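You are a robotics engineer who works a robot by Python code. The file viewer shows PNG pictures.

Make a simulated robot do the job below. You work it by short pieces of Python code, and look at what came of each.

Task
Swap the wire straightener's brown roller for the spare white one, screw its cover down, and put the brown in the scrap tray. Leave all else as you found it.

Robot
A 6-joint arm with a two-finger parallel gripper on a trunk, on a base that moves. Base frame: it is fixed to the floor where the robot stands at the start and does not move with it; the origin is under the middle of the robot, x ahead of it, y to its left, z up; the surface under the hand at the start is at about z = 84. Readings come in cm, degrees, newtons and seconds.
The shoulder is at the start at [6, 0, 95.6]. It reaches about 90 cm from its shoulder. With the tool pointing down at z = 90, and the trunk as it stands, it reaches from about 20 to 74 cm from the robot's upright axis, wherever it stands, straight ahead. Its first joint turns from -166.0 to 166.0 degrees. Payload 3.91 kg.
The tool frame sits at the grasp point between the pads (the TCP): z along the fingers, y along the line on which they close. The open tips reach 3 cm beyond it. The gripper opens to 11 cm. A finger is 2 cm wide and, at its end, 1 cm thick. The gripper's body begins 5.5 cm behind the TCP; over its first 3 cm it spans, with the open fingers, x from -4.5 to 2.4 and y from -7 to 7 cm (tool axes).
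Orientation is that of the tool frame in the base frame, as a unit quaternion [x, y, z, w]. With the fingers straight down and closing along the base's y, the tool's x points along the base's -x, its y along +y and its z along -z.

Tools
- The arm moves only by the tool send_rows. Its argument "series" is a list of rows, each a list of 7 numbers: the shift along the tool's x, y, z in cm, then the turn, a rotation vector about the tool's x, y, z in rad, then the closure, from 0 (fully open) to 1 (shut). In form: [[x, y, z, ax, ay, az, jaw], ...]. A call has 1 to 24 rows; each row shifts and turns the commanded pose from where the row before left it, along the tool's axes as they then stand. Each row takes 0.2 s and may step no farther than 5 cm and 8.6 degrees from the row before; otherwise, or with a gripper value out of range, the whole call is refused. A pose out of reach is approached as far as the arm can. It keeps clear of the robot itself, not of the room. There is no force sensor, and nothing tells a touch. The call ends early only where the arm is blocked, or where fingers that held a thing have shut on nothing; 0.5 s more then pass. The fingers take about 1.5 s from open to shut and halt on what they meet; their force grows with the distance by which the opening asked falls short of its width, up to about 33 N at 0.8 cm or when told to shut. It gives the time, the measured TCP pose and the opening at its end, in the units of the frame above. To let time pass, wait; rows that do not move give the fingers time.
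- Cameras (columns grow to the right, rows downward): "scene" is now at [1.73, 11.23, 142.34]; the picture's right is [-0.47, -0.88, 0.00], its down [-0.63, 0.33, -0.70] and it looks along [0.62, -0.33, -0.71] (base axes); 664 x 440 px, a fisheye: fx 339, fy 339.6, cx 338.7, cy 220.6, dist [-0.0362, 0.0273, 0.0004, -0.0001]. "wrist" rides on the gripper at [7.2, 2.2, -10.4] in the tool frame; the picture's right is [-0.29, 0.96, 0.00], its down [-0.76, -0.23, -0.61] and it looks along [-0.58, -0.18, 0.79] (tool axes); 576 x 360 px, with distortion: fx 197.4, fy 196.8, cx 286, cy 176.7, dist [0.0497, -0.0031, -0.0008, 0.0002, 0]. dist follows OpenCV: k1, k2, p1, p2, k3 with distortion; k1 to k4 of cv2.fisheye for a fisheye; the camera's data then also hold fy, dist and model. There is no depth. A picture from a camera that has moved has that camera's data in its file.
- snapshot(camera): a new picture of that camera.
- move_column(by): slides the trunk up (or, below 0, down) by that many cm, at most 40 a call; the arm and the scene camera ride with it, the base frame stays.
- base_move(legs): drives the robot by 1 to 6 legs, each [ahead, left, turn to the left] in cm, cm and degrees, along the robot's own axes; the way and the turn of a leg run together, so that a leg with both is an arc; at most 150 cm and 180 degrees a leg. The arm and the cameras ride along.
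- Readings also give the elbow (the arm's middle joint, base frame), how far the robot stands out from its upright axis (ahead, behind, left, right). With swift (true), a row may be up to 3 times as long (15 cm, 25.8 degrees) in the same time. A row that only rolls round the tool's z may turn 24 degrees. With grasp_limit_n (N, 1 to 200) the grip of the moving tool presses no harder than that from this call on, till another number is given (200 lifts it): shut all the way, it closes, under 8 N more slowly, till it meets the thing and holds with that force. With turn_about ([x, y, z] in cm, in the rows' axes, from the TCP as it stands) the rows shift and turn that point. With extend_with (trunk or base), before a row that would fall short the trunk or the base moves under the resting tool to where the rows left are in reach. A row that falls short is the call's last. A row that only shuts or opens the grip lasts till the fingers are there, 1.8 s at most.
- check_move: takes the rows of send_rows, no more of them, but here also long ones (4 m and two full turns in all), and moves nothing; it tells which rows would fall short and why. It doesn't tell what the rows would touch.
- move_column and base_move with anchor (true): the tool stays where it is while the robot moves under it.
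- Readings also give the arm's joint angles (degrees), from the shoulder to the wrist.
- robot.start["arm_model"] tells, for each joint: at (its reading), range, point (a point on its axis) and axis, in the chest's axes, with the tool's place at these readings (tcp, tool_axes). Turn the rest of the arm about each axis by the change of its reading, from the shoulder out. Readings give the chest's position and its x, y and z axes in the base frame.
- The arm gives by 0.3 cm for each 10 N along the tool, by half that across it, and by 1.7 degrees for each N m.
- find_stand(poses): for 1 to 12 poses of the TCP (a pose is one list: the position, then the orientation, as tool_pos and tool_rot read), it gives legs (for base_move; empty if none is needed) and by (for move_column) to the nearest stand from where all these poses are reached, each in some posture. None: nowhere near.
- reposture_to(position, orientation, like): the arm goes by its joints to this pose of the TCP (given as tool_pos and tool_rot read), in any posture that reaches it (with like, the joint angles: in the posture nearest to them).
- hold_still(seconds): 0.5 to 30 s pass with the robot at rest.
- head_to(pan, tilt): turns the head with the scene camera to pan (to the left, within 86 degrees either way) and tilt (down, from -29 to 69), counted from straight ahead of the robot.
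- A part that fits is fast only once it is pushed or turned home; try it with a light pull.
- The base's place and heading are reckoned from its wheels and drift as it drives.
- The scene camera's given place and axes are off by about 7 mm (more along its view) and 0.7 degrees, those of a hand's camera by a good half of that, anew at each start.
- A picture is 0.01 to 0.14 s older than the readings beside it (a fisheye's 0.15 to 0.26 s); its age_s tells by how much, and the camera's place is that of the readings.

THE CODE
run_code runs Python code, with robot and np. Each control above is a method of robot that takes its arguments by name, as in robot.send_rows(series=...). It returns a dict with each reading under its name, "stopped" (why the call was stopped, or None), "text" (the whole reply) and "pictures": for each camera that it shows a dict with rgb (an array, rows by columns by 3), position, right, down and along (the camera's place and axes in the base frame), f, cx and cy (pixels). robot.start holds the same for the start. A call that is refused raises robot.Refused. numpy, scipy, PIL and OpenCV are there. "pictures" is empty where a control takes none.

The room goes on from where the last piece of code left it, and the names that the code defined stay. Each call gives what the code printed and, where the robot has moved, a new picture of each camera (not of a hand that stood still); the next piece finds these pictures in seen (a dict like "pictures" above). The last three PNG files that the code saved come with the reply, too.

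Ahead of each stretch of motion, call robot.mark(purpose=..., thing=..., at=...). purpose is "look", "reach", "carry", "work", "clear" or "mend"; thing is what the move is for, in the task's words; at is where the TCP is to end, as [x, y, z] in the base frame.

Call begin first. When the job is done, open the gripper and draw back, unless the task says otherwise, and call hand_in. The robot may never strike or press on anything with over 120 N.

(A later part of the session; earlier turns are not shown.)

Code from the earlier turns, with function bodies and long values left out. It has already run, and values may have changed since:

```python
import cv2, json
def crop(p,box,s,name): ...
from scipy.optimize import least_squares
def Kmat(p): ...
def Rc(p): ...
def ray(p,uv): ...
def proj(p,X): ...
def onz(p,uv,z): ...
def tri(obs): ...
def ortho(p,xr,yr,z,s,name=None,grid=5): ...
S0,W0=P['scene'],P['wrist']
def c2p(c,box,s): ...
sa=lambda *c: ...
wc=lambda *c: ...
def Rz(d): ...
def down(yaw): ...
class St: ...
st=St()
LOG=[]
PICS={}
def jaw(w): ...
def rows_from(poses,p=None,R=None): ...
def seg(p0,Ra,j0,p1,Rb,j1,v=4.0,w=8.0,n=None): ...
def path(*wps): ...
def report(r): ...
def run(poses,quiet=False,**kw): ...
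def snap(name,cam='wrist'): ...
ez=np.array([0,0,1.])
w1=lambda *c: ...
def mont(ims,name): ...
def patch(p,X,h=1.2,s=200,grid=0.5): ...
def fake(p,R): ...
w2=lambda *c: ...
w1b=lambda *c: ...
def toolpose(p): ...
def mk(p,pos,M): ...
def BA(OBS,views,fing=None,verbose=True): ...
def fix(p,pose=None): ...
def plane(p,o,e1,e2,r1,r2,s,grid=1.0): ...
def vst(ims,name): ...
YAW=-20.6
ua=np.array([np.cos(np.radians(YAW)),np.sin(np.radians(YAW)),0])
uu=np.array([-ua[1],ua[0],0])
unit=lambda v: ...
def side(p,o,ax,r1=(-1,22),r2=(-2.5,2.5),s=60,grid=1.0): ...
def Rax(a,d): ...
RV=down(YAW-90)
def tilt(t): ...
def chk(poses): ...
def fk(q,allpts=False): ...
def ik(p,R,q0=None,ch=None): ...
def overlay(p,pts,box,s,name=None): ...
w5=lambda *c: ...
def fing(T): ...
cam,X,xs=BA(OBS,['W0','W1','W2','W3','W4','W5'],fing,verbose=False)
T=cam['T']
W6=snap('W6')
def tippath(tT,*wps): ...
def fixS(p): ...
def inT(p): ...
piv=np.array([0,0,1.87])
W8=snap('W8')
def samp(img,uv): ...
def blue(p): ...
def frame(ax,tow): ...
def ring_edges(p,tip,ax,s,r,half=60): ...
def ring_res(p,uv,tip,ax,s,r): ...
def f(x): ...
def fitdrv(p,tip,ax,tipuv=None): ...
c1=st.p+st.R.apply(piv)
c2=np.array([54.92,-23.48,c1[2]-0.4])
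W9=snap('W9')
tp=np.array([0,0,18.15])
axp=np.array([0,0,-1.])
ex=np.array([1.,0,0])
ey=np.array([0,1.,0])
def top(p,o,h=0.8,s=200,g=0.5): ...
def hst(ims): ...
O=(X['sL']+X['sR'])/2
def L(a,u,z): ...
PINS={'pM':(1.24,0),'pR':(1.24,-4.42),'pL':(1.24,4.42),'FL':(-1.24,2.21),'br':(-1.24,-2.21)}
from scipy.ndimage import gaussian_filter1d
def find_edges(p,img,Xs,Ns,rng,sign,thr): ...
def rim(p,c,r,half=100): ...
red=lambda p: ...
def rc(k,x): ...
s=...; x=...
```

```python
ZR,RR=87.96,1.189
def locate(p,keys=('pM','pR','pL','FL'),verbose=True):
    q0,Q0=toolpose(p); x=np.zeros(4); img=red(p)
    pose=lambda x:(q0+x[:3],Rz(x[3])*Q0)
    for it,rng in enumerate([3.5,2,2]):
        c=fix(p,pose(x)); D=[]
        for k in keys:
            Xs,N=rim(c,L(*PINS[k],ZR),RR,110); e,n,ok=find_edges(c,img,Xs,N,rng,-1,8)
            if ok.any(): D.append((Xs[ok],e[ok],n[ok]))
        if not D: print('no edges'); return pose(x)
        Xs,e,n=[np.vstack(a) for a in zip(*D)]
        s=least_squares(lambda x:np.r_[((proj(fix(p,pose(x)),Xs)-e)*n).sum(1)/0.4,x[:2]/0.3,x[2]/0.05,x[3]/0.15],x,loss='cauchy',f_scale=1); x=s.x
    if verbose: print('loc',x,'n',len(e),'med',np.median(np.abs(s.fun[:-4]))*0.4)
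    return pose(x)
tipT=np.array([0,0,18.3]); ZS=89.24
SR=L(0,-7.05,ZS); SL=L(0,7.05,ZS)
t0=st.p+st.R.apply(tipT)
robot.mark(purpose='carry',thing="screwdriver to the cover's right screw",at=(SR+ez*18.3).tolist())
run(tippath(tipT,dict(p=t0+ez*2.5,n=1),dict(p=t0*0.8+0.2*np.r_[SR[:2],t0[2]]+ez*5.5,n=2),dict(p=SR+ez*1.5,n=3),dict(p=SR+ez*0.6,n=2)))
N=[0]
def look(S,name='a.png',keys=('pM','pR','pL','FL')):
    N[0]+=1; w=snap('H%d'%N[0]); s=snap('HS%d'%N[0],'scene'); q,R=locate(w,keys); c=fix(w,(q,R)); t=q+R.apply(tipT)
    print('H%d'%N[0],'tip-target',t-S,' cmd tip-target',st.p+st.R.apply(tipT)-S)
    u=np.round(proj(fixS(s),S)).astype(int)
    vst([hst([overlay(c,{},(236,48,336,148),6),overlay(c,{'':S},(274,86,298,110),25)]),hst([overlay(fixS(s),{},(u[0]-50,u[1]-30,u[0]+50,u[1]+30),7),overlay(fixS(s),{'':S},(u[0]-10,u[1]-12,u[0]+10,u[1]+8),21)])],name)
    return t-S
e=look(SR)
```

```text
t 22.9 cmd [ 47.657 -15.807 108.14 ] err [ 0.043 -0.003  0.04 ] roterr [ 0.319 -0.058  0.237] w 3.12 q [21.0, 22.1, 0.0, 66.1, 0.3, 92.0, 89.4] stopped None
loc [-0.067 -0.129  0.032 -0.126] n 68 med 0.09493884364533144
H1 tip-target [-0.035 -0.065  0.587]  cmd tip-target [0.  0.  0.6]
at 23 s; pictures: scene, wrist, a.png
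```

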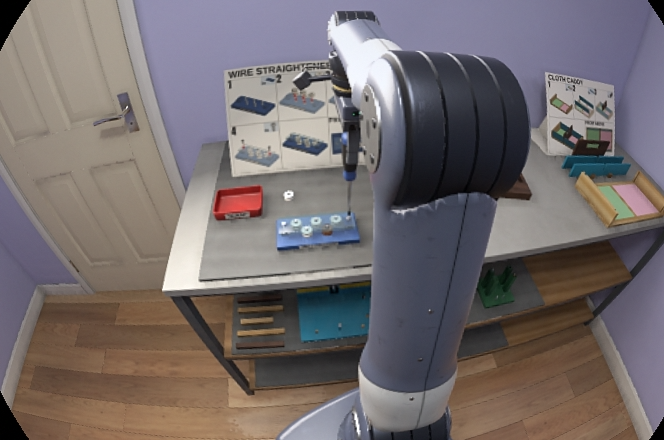

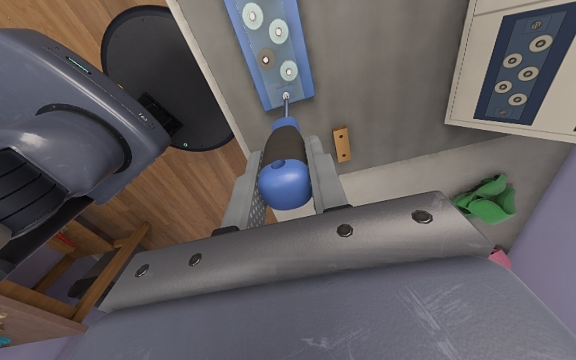

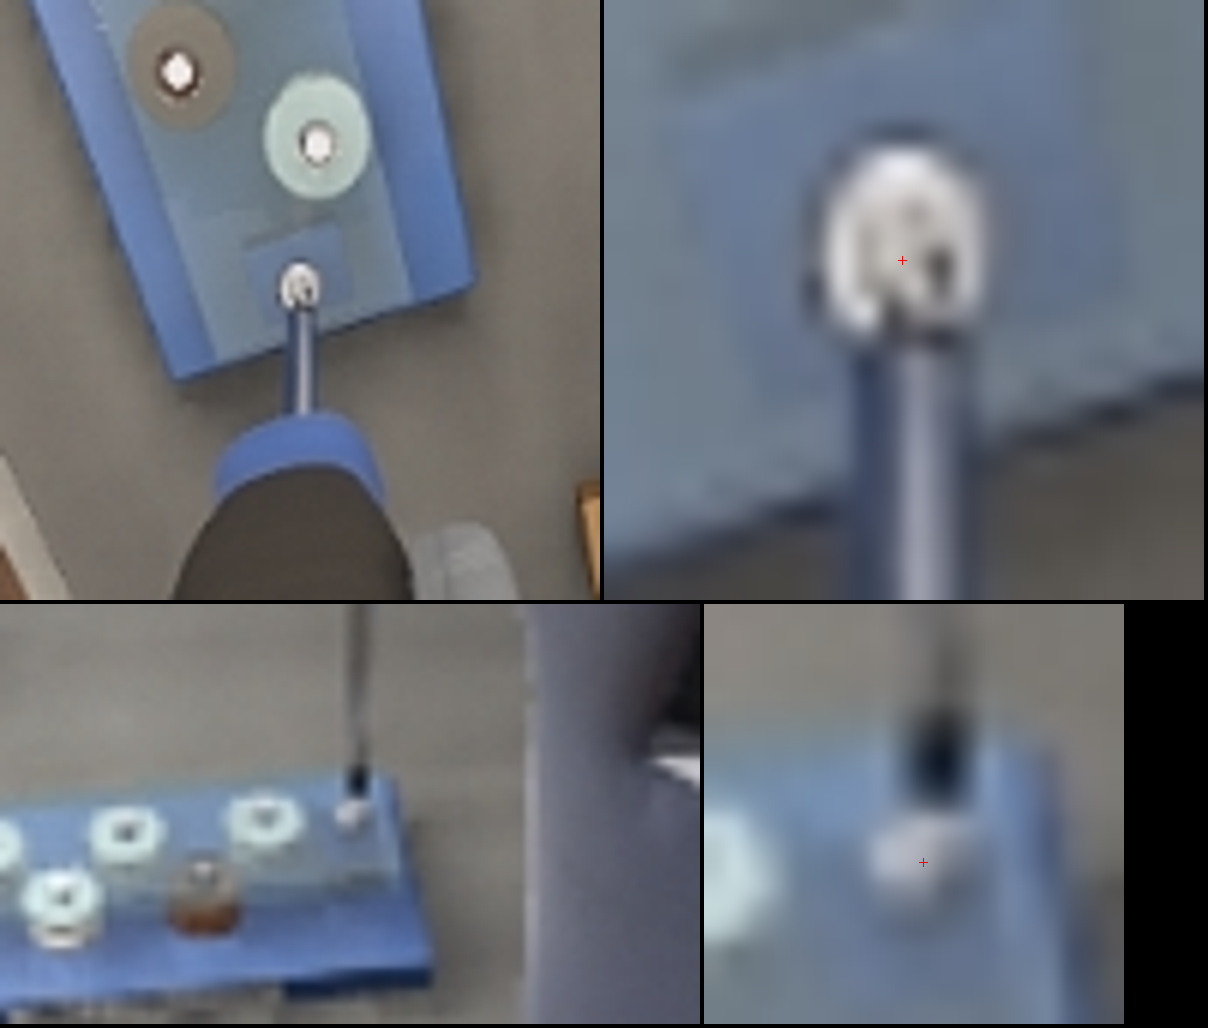

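```python
tipT=np.array([-0.10,0,18.3]); offR=np.array([0.07,0.16,0])
robot.mark(purpose='work',thing="cover's right screw",at=(SR+ez*18.0).tolist())
run(tippath(tipT,dict(p=SR+offR+ez*0.3,n=1),dict(p=SR+offR-ez*0.35,n=3)))
e=look(SR)
```

```text
t 23.8 cmd [ 47.762 -15.553 107.19 ] err [ 0.098 -0.097  0.15 ] roterr [ 0.225 -0.123  0.077] w 3.12 q [20.6, 22.1, 0.0, 67.3, 0.1, 90.6, 89.8] stopped None
loc [-0.073 -0.054  0.042 -0.071] n 69 med 0.10110145008496806
H2 tip-target [ 0.023  0.038 -0.129]  cmd tip-target [ 0.07  0.16 -0.35]
at 24 s; pictures: scene, wrist, a.png
```

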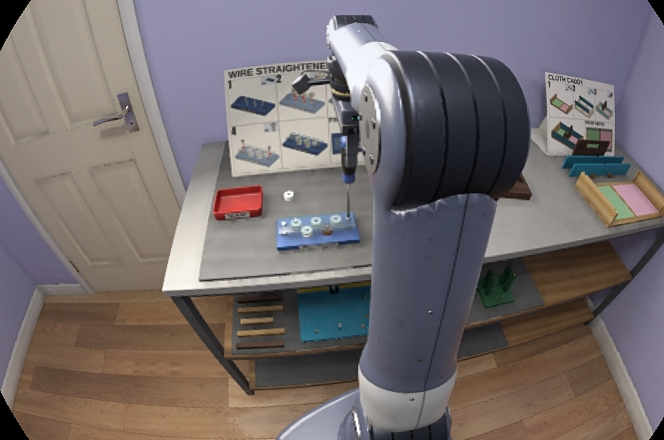

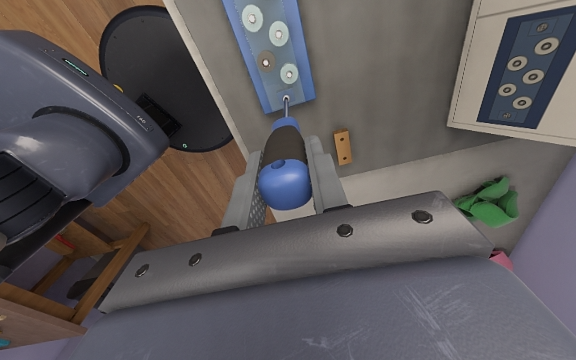

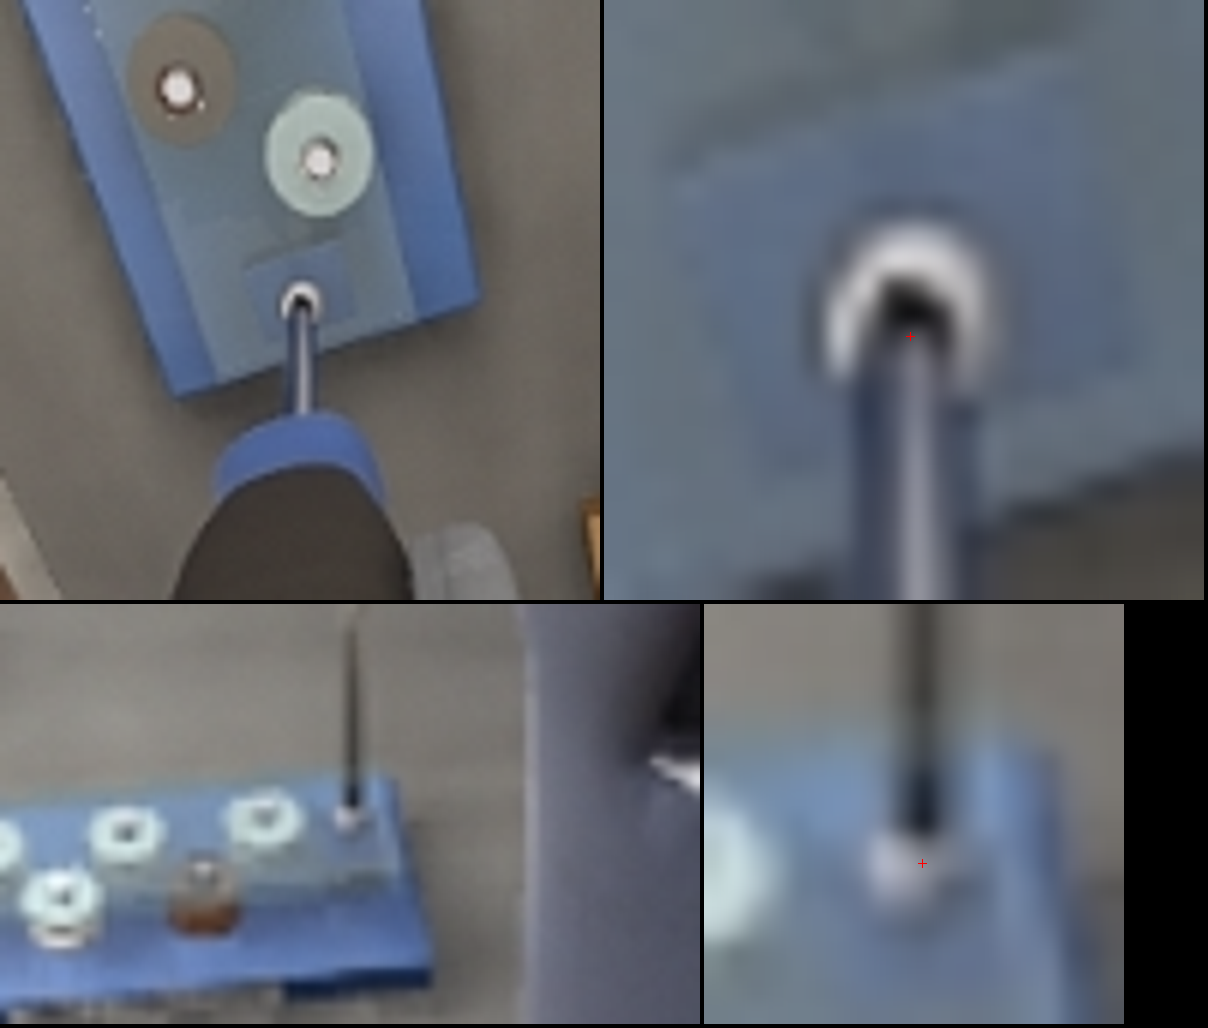

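```python
st.yaw=YAW-90
def roll(dyaw,step=22.5,quiet=False):
    n=int(np.ceil(abs(dyaw)/step-1e-9)); t=st.p+st.R.apply(tipT)
    r=robot.send_rows(series=[[0,0,0,0,0,float(-np.radians(dyaw/n)),st.j]]*n,turn_about=[float(v) for v in tipT]); st.last=r
    st.R=st.R*Rz(-dyaw); st.p=t-st.R.apply(tipT); st.yaw+=dyaw
    LOG.append((st.p.copy(),st.R,{k:v for k,v in r.items() if k!='pictures'}))
    if not quiet or r['stopped']: report(r)
    if r['stopped']: print(r['text']); raise RuntimeError('stopped')
    return r
roll(90,11.25); e=look(SR)
```

```text
t 25.9 cmd [ 47.634 -15.612 107.19 ] err [-0.034 -0.038  0.29 ] roterr [0.246 0.072 0.093] w 3.12 q [20.8, 22.1, 0.0, 67.3, 0.2, 90.8, -0.3] stopped None
loc [ 0.008 -0.066 -0.03  -0.324] n 46 med 0.11222790420190383
H3 tip-target [ 0.003  0.034 -0.108]  cmd tip-target [ 0.07  0.16 -0.35]
at 26 s; pictures: scene, wrist, a.png
```

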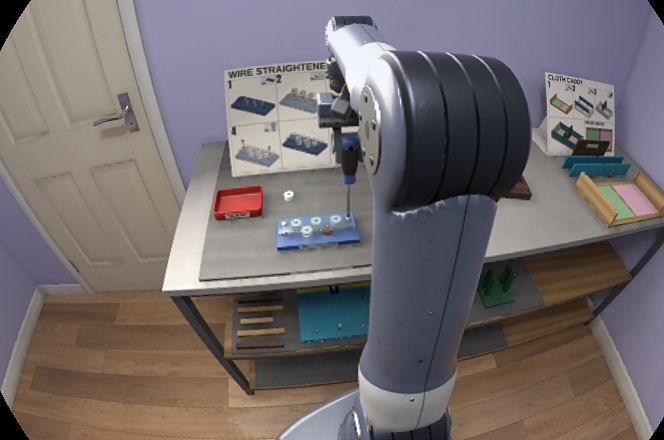

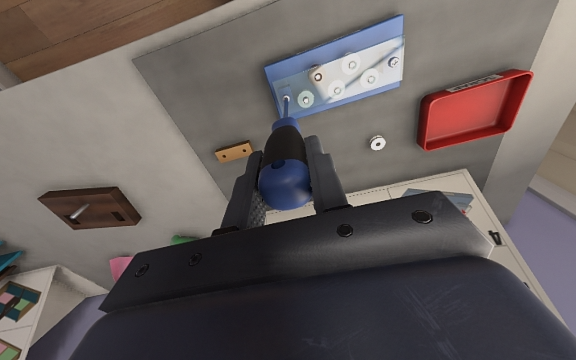

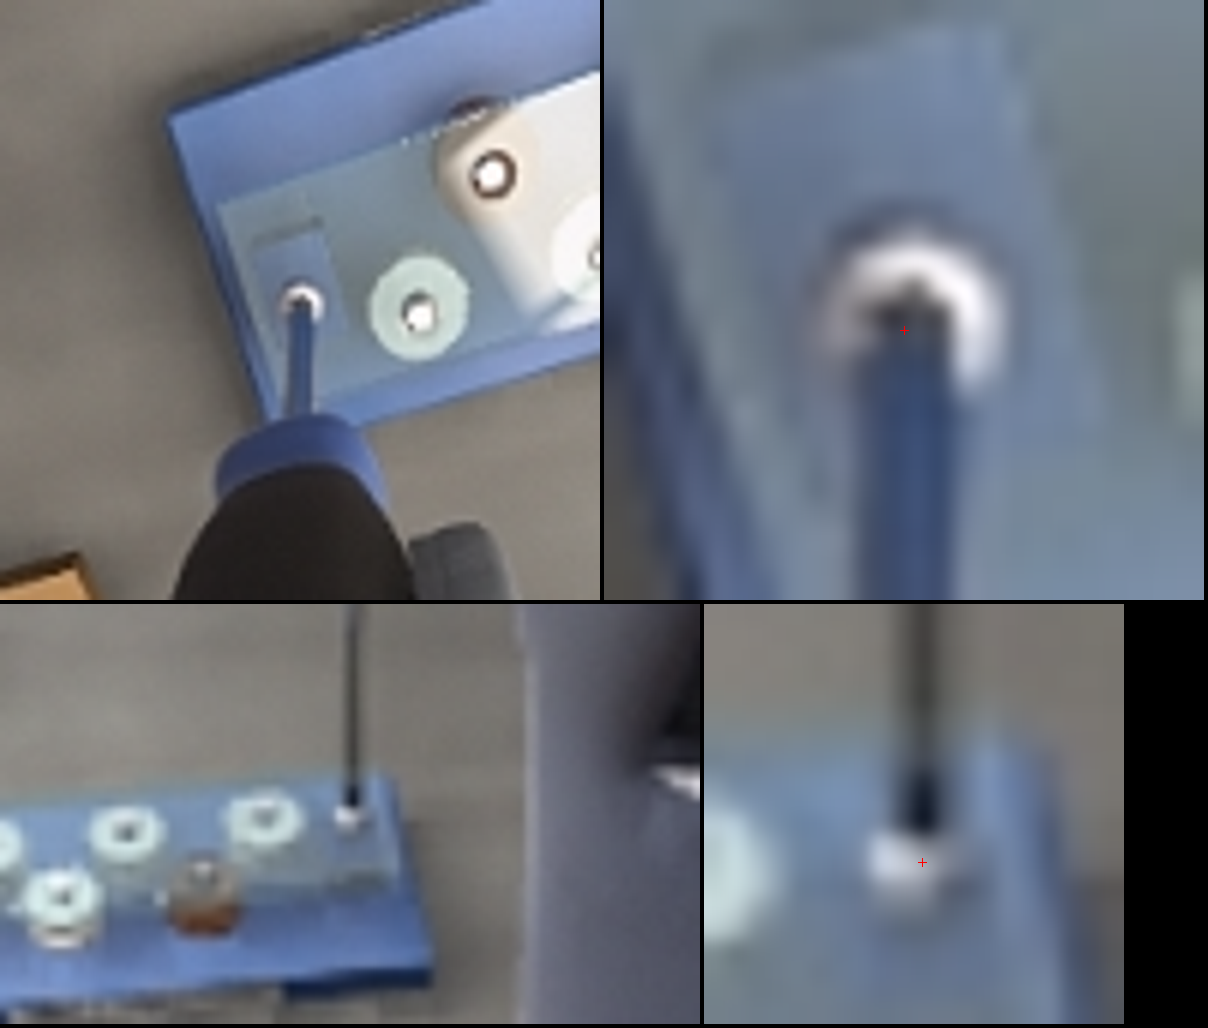

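```python
roll(166); e=look(SR,'b.png')
def tmove(*wps,**kw):
    w2_=[]
    for w in wps:
        w=dict(w)
        if 'yaw' in w: w['R']=down(w['yaw']); st.yaw=w['yaw']
        w2_.append(w)
    return run(tippath(tipT,*w2_),**kw)
tmove(dict(p=SR+offR-ez*0.05,yaw=st.yaw-4,n=1),dict(p=SR+offR+ez*0.7,n=1))
e=look(SR)
```

```text
t 27.9 cmd [ 47.81  -15.704 107.19 ] err [-0.1    0.004  0.28 ] roterr [-0.321 -0.26   0.049] w 3.12 q [20.5, 22.0, 0.0, 67.3, -0.3, 90.4, -165.9] stopped None
loc [-0.049 -0.035  0.001 -0.181] n 92 med 0.09814120642298022
H4 tip-target [-0.012 -0.012 -0.08 ]  cmd tip-target [ 0.07  0.16 -0.35]
t 28.7 cmd [ 47.805 -15.709 108.24 ] err [ 0.055  0.059 -0.18 ] roterr [-0.    -0.     0.063] w 3.12 q [20.6, 22.0, 0.0, 66.1, -0.1, 91.8, -162.1] stopped None
loc [-0.097 -0.007 -0.002 -0.093] n 92 med 0.09555812412675885
H5 tip-target [-0.054  0.141  0.522]  cmd tip-target [0.07 0.16 0.7 ]
at 29 s; pictures: scene, wrist, b.png, a.png
```

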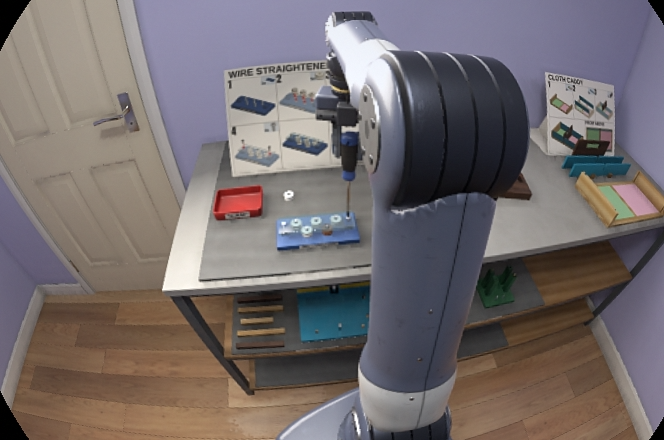

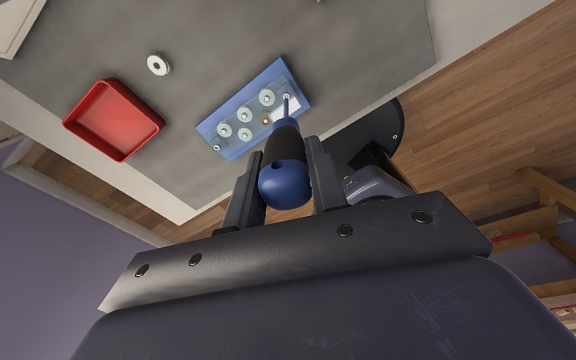

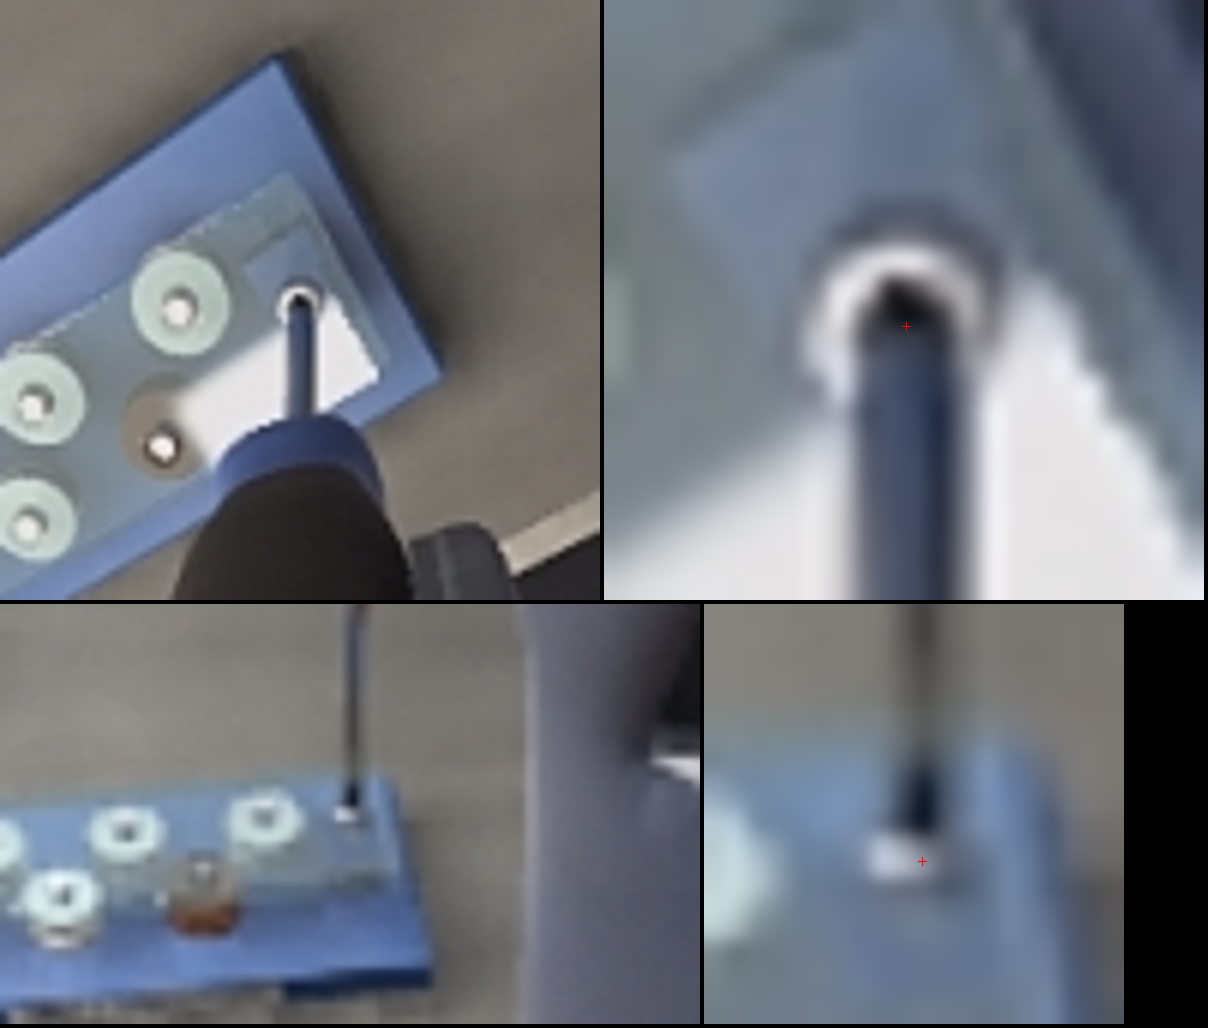

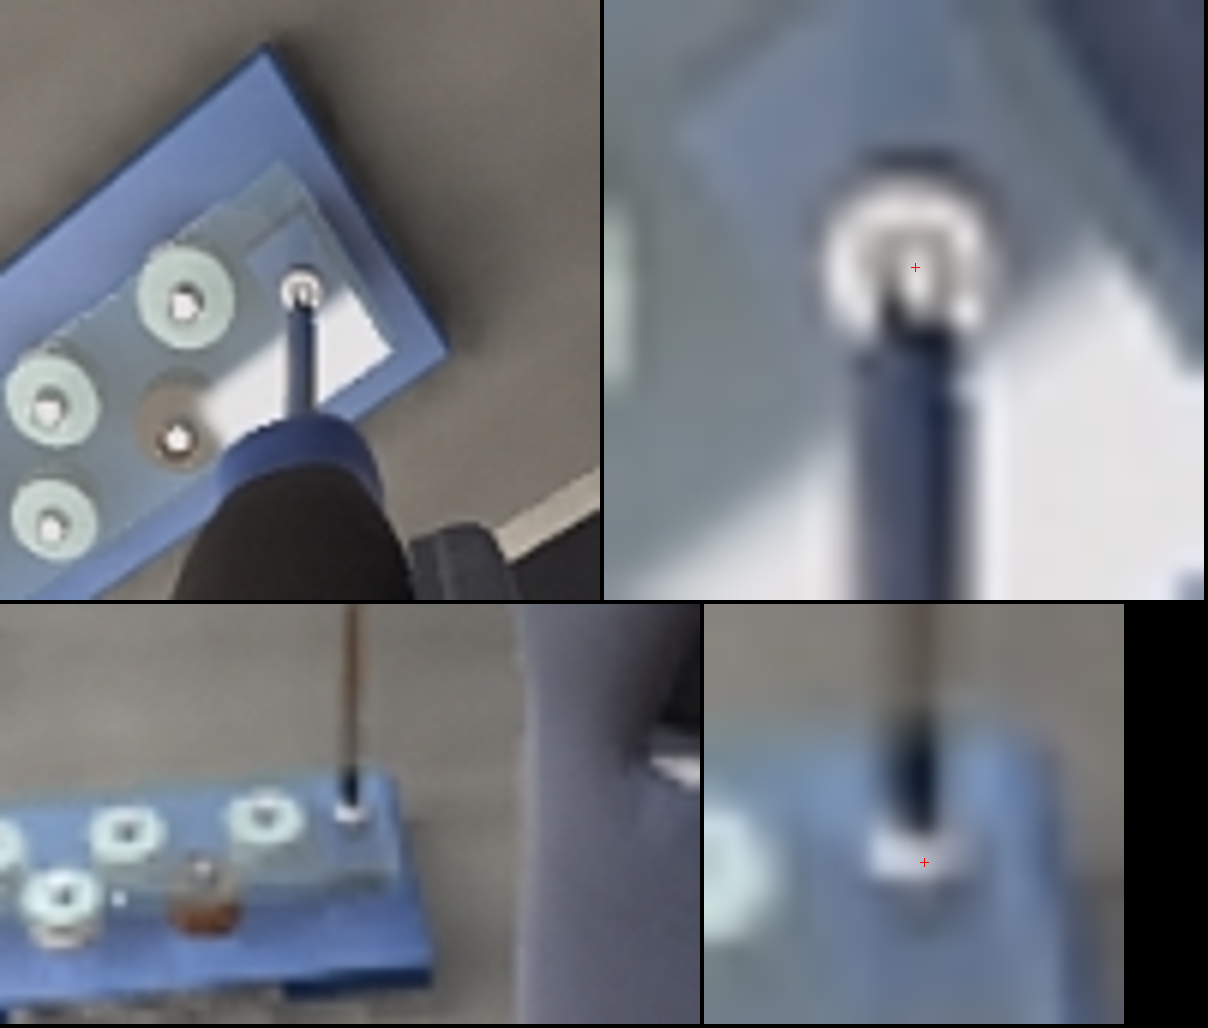

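```python
roll(-270); e=look(SR)
```

```text
t 31.5 cmd [ 47.79  -15.569 108.24 ] err [-0.02  -0.031 -0.09 ] roterr [-0.26  -0.252  0.142] w 3.12 q [20.4, 21.8, 0.0, 66.3, -0.2, 91.7, 108.1] stopped None
loc [-0.066 -0.001  0.12  -0.142] n 77 med 0.09595369548866957
H6 tip-target [-0.     0.023  0.756]  cmd tip-target [0.07 0.16 0.7 ]
at 31 s; pictures: scene, wrist, a.png
```

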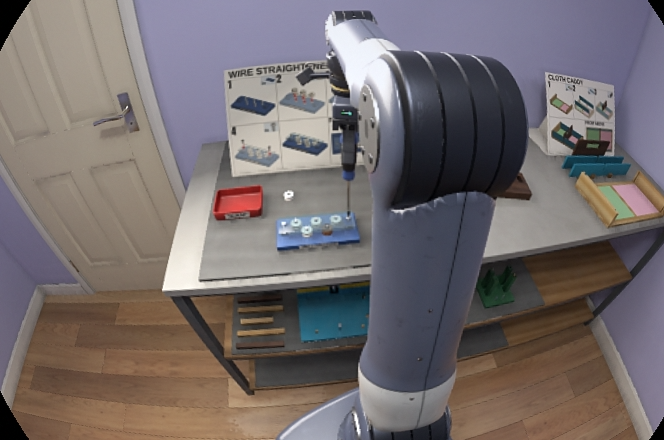

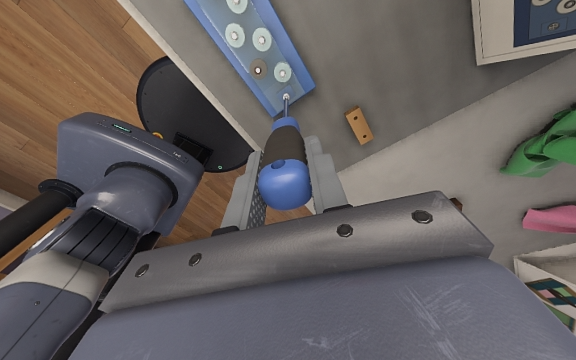

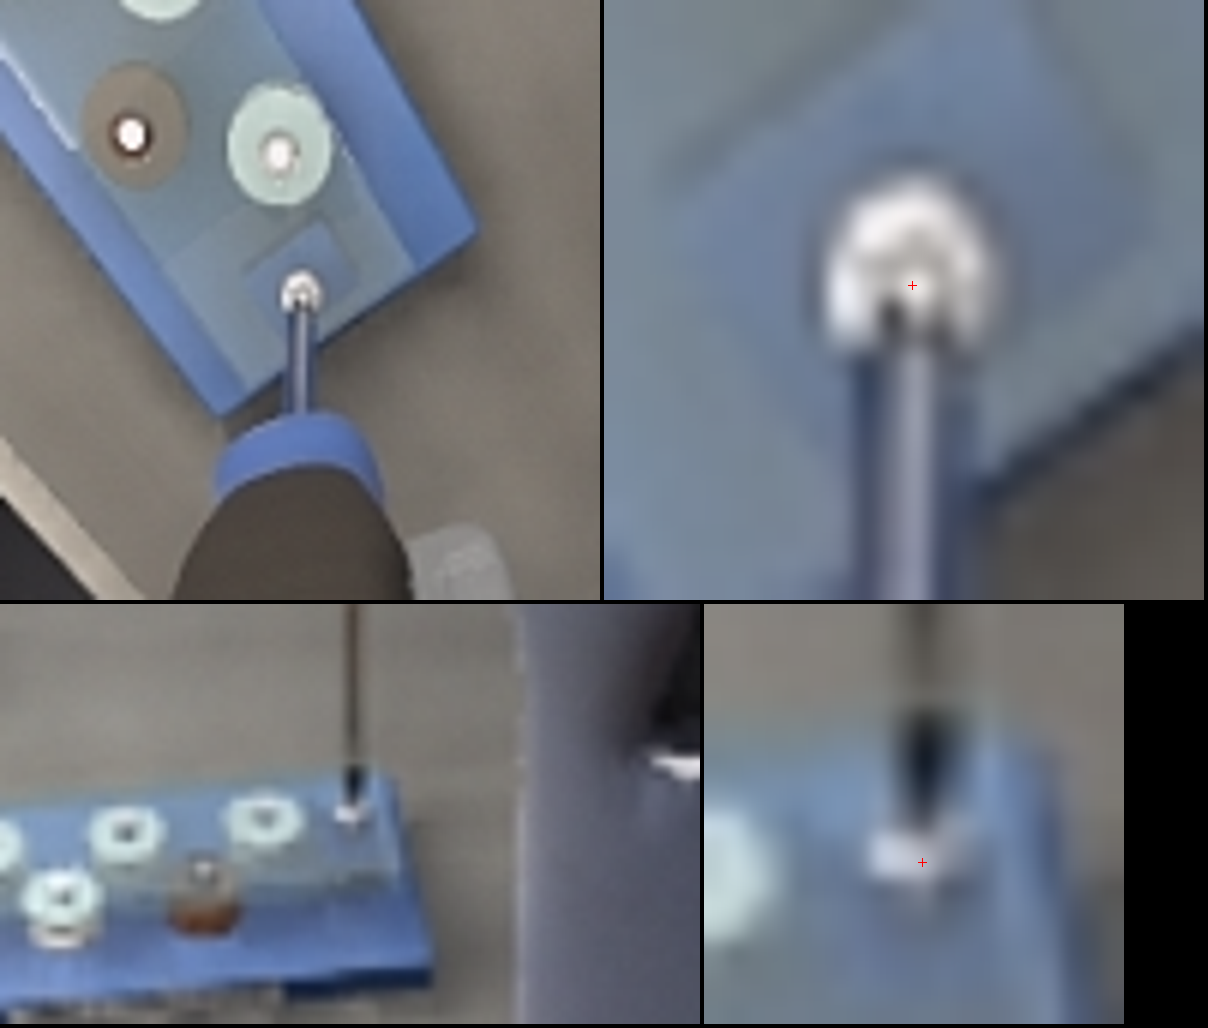

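```python
def collar(s,S,z0):
    c=fixS(s); B=blue(s); zs=np.arange(-1.5,4.2,0.02); r=np.array(c['right']); r[2]=0
    v=np.mean([samp(B,proj(c,np.r_[S[:2],0]+r*o+np.outer(z0+9+zs,ez))) for o in (-.7,-.55,-.4,0.4,.55,.7)],0)
    g=gaussian_filter1d(v,10,order=1); i=g[:140].argmax(); j=140+g[140:].argmin()
    return np.round(z0+9+zs[[i,j]]-ZS,2)
for k in range(1,7): print(k,collar(PICS['HS%d'%k],SR,ZS))
def zq(S):
    s=snap('tmp','scene'); t=np.array(st.last['tool_pos'])[2]-tipT[2]-ZS; print('   collar',collar(s,S,ZS+t),'tipz',round(t,2),'cmd',round(st.p[2]-tipT[2]-ZS,2))
tmove(dict(p=SR+offR+ez*0.2,n=1),dict(p=SR+offR-ez*0.25,n=2)); zq(SR)
roll(274); zq(SR)
tmove(dict(p=SR+offR+ez*0.1,yaw=st.yaw-4,n=1),dict(p=SR+offR+ez*0.85,n=1))
e=look(SR)
```

```text
1 [10.28 12.72]
2 [10.02 12.04]
3 [ 9.76 11.86]
4 [10.1  12.24]
5 [10.28 12.72]
6 [10.28 12.76]
t 32.6 cmd [ 47.79  -15.569 107.29 ] err [-0.01  -0.071  0.17 ] roterr [-0.256  0.004 -0.217] w 3.12 q [20.3, 22.0, 0.0, 67.2, -0.2, 90.6, 108.5] stopped None
   collar [ 9.82 11.92] tipz -0.08 cmd -0.25
t 35.5 cmd [ 47.81  -15.704 107.29 ] err [ 0.07  -0.056  0.19 ] roterr [-0.144 -0.075 -0.204] w 3.12 q [20.7, 22.2, 0.0, 66.9, -0.1, 90.7, -165.9] stopped None
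   collar [10.16 12.28] tipz -0.06 cmd -0.25
t 36.5 cmd [ 47.805 -15.709 108.39 ] err [-0.055  0.109  0.01 ] roterr [-0.    -0.     0.317] w 3.12 q [20.6, 21.9, 0.0, 65.9, -0.2, 92.2, -162.3] stopped None
loc [-0.058 -0.115 -0.016 -0.096] n 92 med 0.09764325450914371
H7 tip-target [-0.126  0.019  0.845]  cmd tip-target [0.07 0.16 0.85]
at 36 s; pictures: scene, wrist, a.png
```

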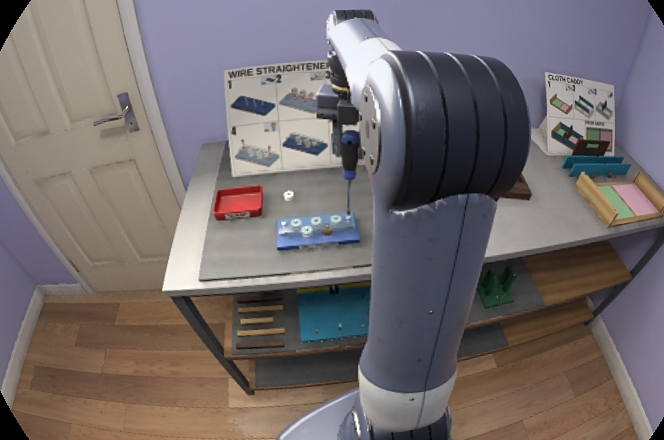

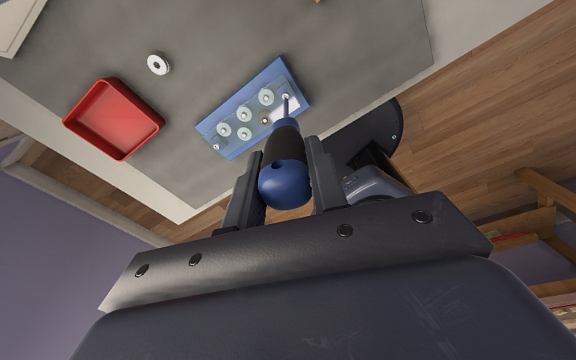

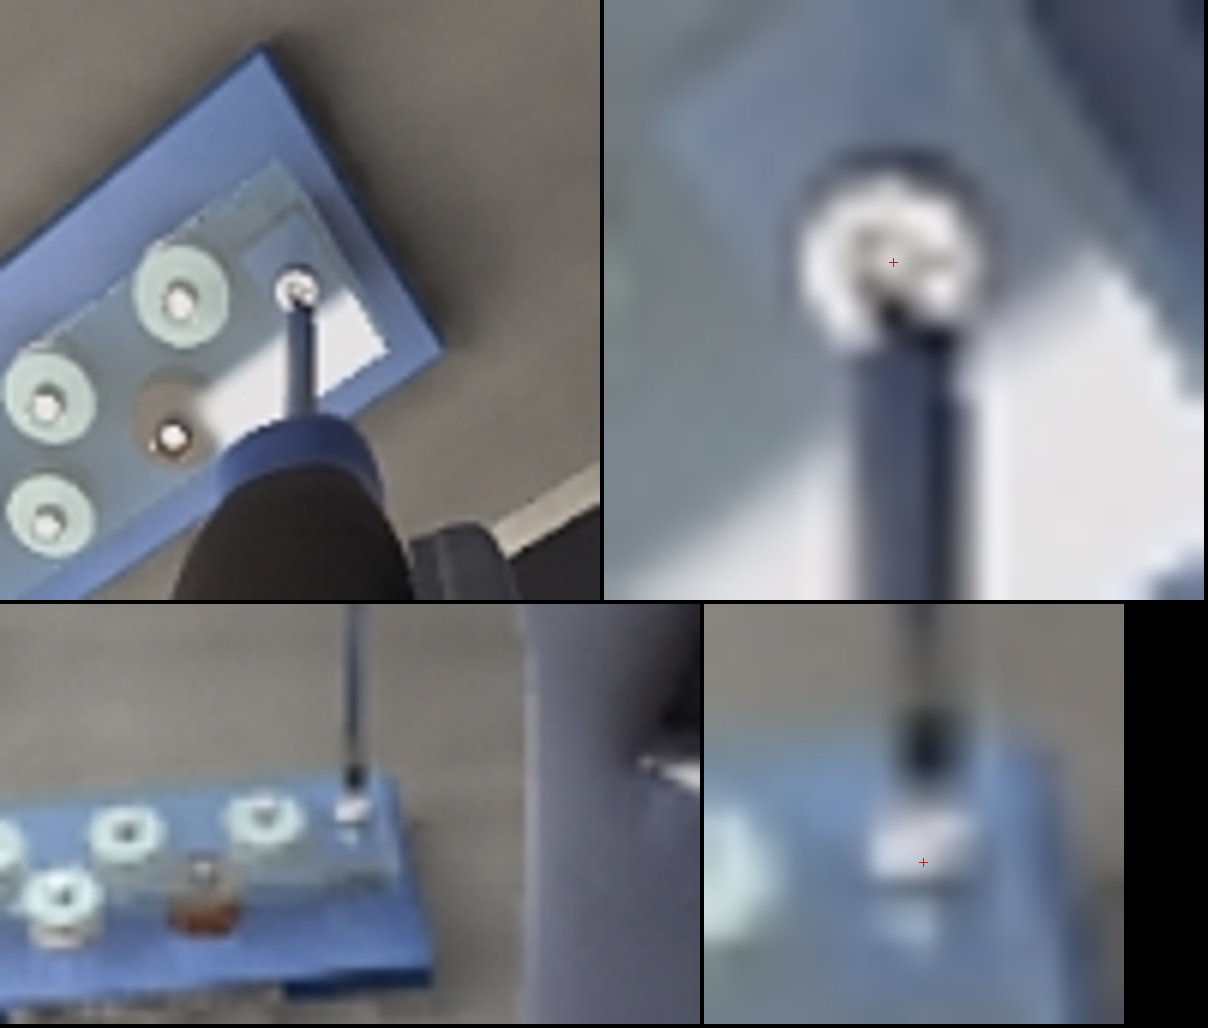

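```python
STRIP=[]
def tile(S,label=''):
    N[0]+=1; w=snap('H%d'%N[0]); q,R=locate(w,verbose=False); s=snap('HS%d'%N[0],'scene'); c=fix(w,(q,R)); t=q+R.apply(tipT)
    u=np.round(proj(fixS(S0),S)).astype(int)
    im=np.vstack([overlay(c,{'':S},(274,86,298,110),12),overlay(fixS(s),{'':S},(u[0]-8,u[1]-14,u[0]+8,u[1]+8),18)]); cv2.putText(im,'H%d %s'%(N[0],label),(2,14),0,0.5,(255,255,0),1)
    STRIP.append(im); print('  H%d'%N[0],label,'tip-S',t-S,'cmd',st.p+st.R.apply(tipT)-S); return t-S
def show(n=5,name='a.png'): mont(STRIP[-n:],name)
def unstroke(S,off,h):
    roll(-270,quiet=True); e=tile(S,'hover'); STRIP.pop()
    o=off.copy(); 
    if np.hypot(*e[:2])>0.25: raise RuntimeError('off centre')
    if np.hypot(*e[:2])>0.07: o[:2]-=e[:2]*0.7
    tmove(dict(p=S+o+ez*(h+0.15),n=1),dict(p=S+o+ez*(h-0.32),n=2),quiet=True); z0=st.last['tool_pos'][2]
    roll(274,quiet=True); z1=st.last['tool_pos'][2]; print('  seated',round(z0-tipT[2]-ZS,2),round(z1-tipT[2]-ZS,2),'cmd',round(h-0.32,2))
    tmove(dict(p=S+off+ez*(h+0.05),yaw=st.yaw-4,n=1),dict(p=S+off+ez*(h+0.8),n=1),quiet=True); tile(S,'up')
unstroke(SR,offR,0.12); unstroke(SR,offR,0.18); show()
```

```text
H8 hover tip-S [0.001 0.04  0.802] cmd [0.07 0.16 0.85]
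  seated 0.08 0.12 cmd -0.2
  H9 up tip-S [0.008 0.116 0.795] cmd [0.07 0.16 0.92]
  H10 hover tip-S [0.027 0.036 0.923] cmd [0.07 0.16 0.92]
  seated 0.0 0.07 cmd -0.14
  H11 up tip-S [-0.111  0.171  0.975] cmd [0.07 0.16 0.98]
at 52 s; pictures: scene, wrist, a.png
```

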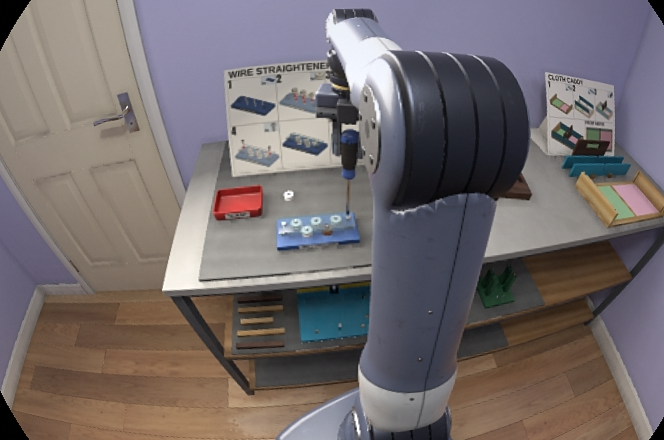

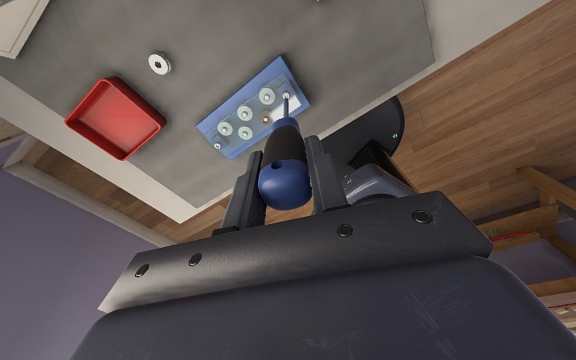

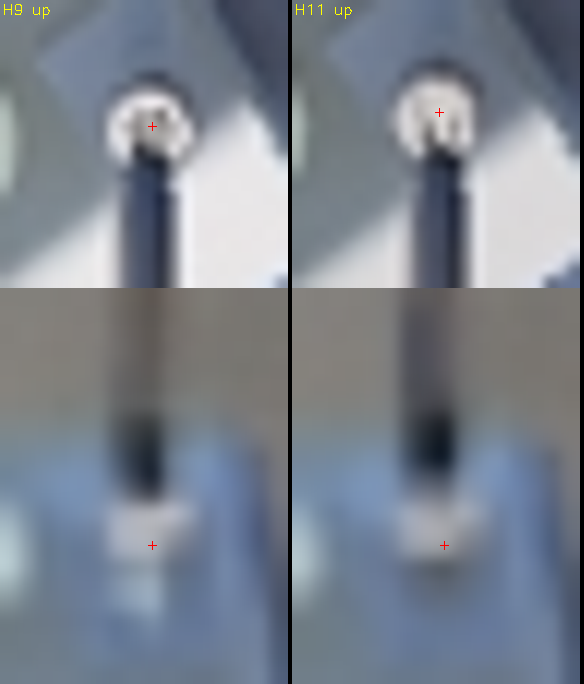

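```python
unstroke(SR,offR,0.25); show()
def sstrip(keys,S,name='b.png'):
    u=np.round(proj(fixS(S0),S)).astype(int)
    mont([overlay(fixS(PICS[k]),{'':S},(u[0]-6,u[1]-12,u[0]+6,u[1]+8),16) for k in keys],name)
sstrip(['S4','HS1','HS6','HS8','HS10','HS12','HS13'],SR)
```

```text
H12 hover tip-S [ 0.021 -0.028  1.   ] cmd [0.07 0.16 0.98]
  seated 0.11 0.26 cmd -0.07
  H13 up tip-S [-0.073  0.14   1.039] cmd [0.07 0.16 1.05]
at 59 s; pictures: scene, wrist, a.png, b.png
```

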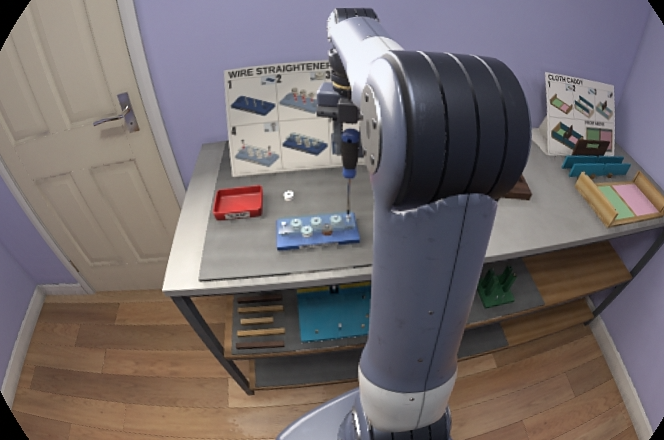

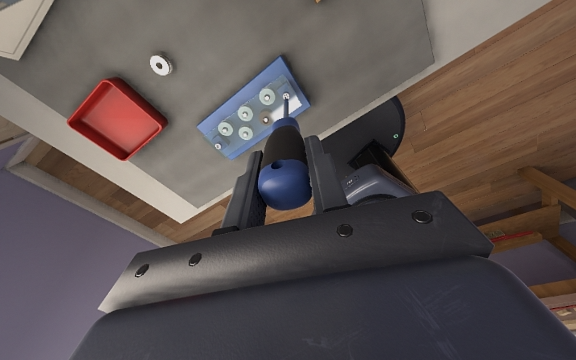

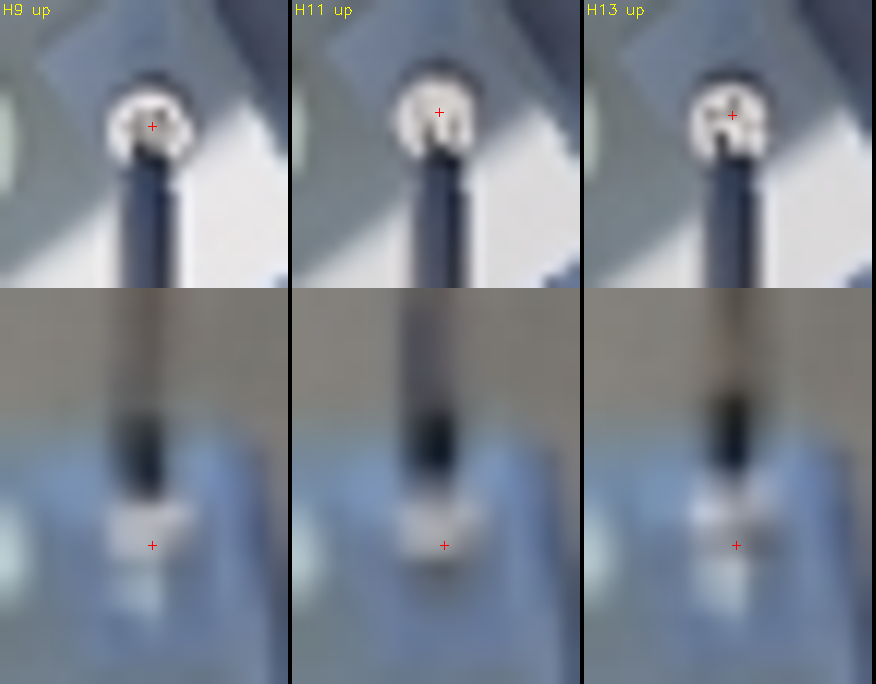

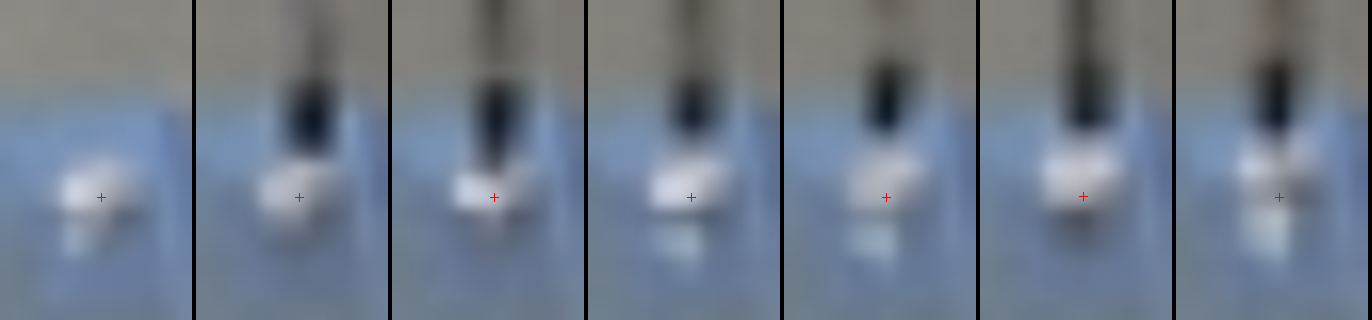

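```python
unstroke(SR,offR,0.35); show()
sstrip(['HS1','HS6','HS8','HS10','HS12','HS14','HS15'],SR)
```

```text
H14 hover tip-S [-0.039  0.064  1.151] cmd [0.07 0.16 1.05]
  seated 0.17 0.28 cmd 0.03
  H15 up tip-S [-0.099  0.053  1.187] cmd [0.07 0.16 1.15]
at 67 s; pictures: scene, wrist, a.png, b.png
```

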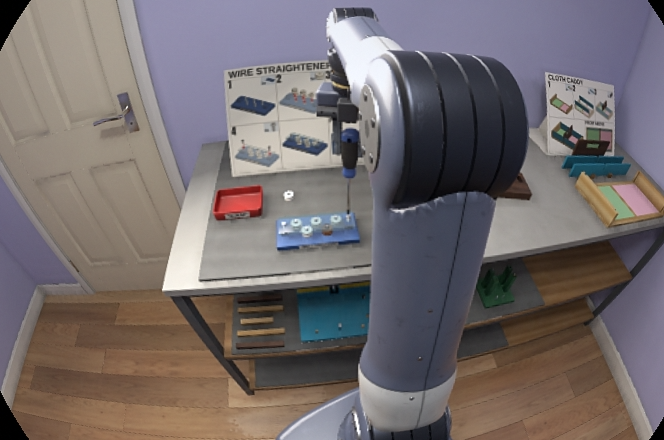

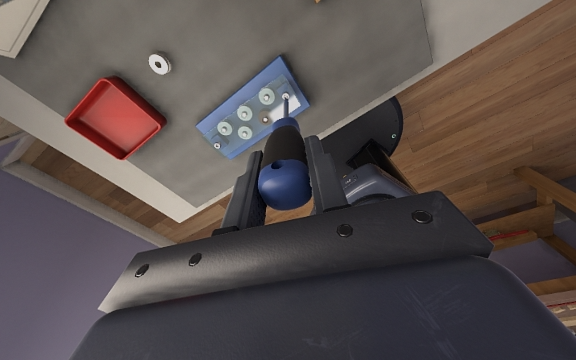

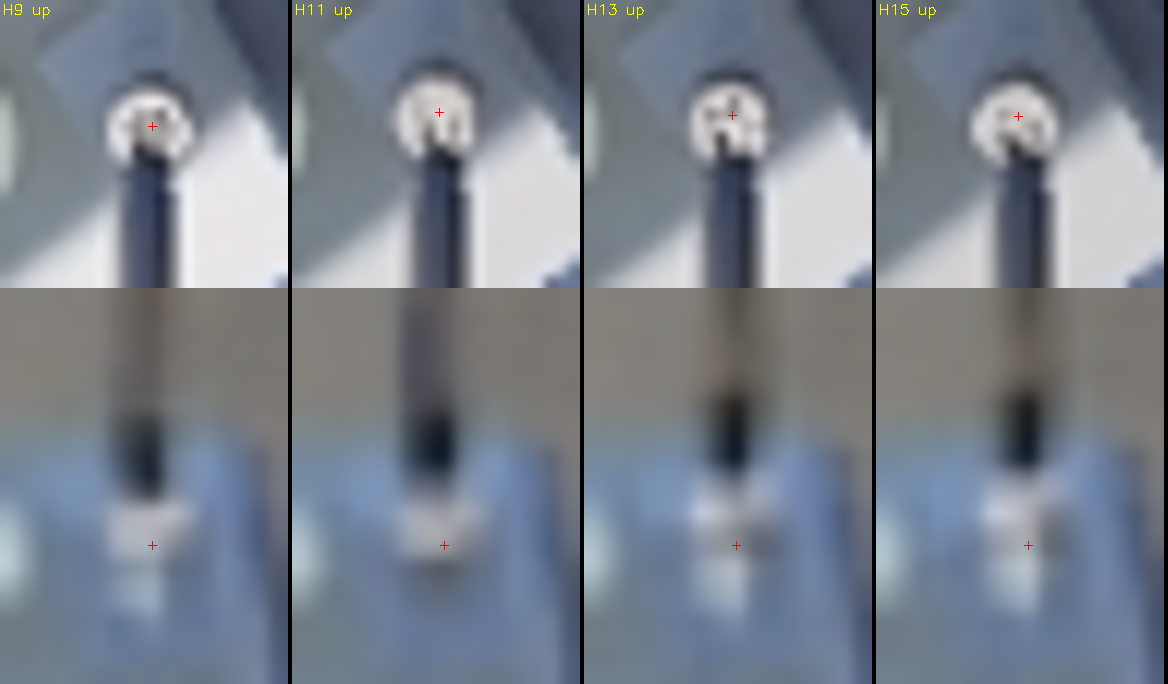

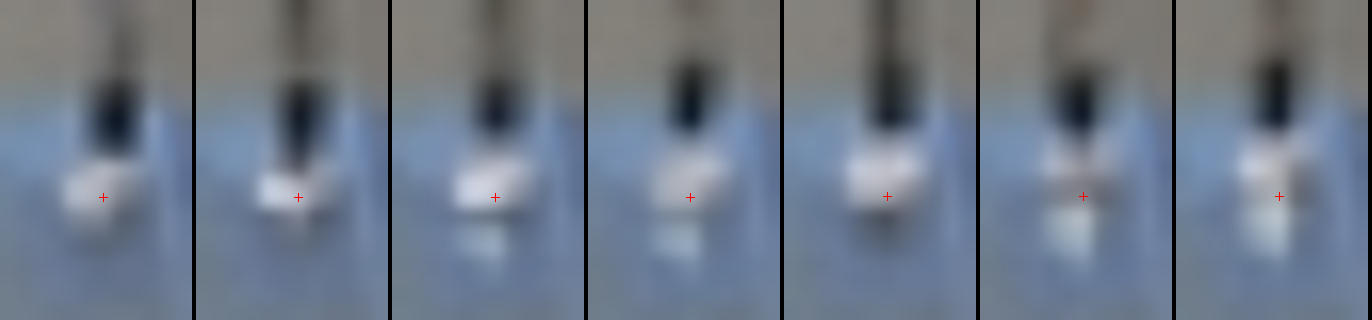

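```python
unstroke(SR,offR,0.40); show()
sstrip(['HS1','HS6','HS8','HS10','HS12','HS14','HS16','HS17'],SR)
```

```text
H16 hover tip-S [0.062 0.011 1.336] cmd [0.07 0.16 1.15]
  seated 0.31 0.34 cmd 0.08
  H17 up tip-S [-0.083  0.016  1.23 ] cmd [0.07 0.16 1.2 ]
at 75 s; pictures: scene, wrist, a.png, b.png
```

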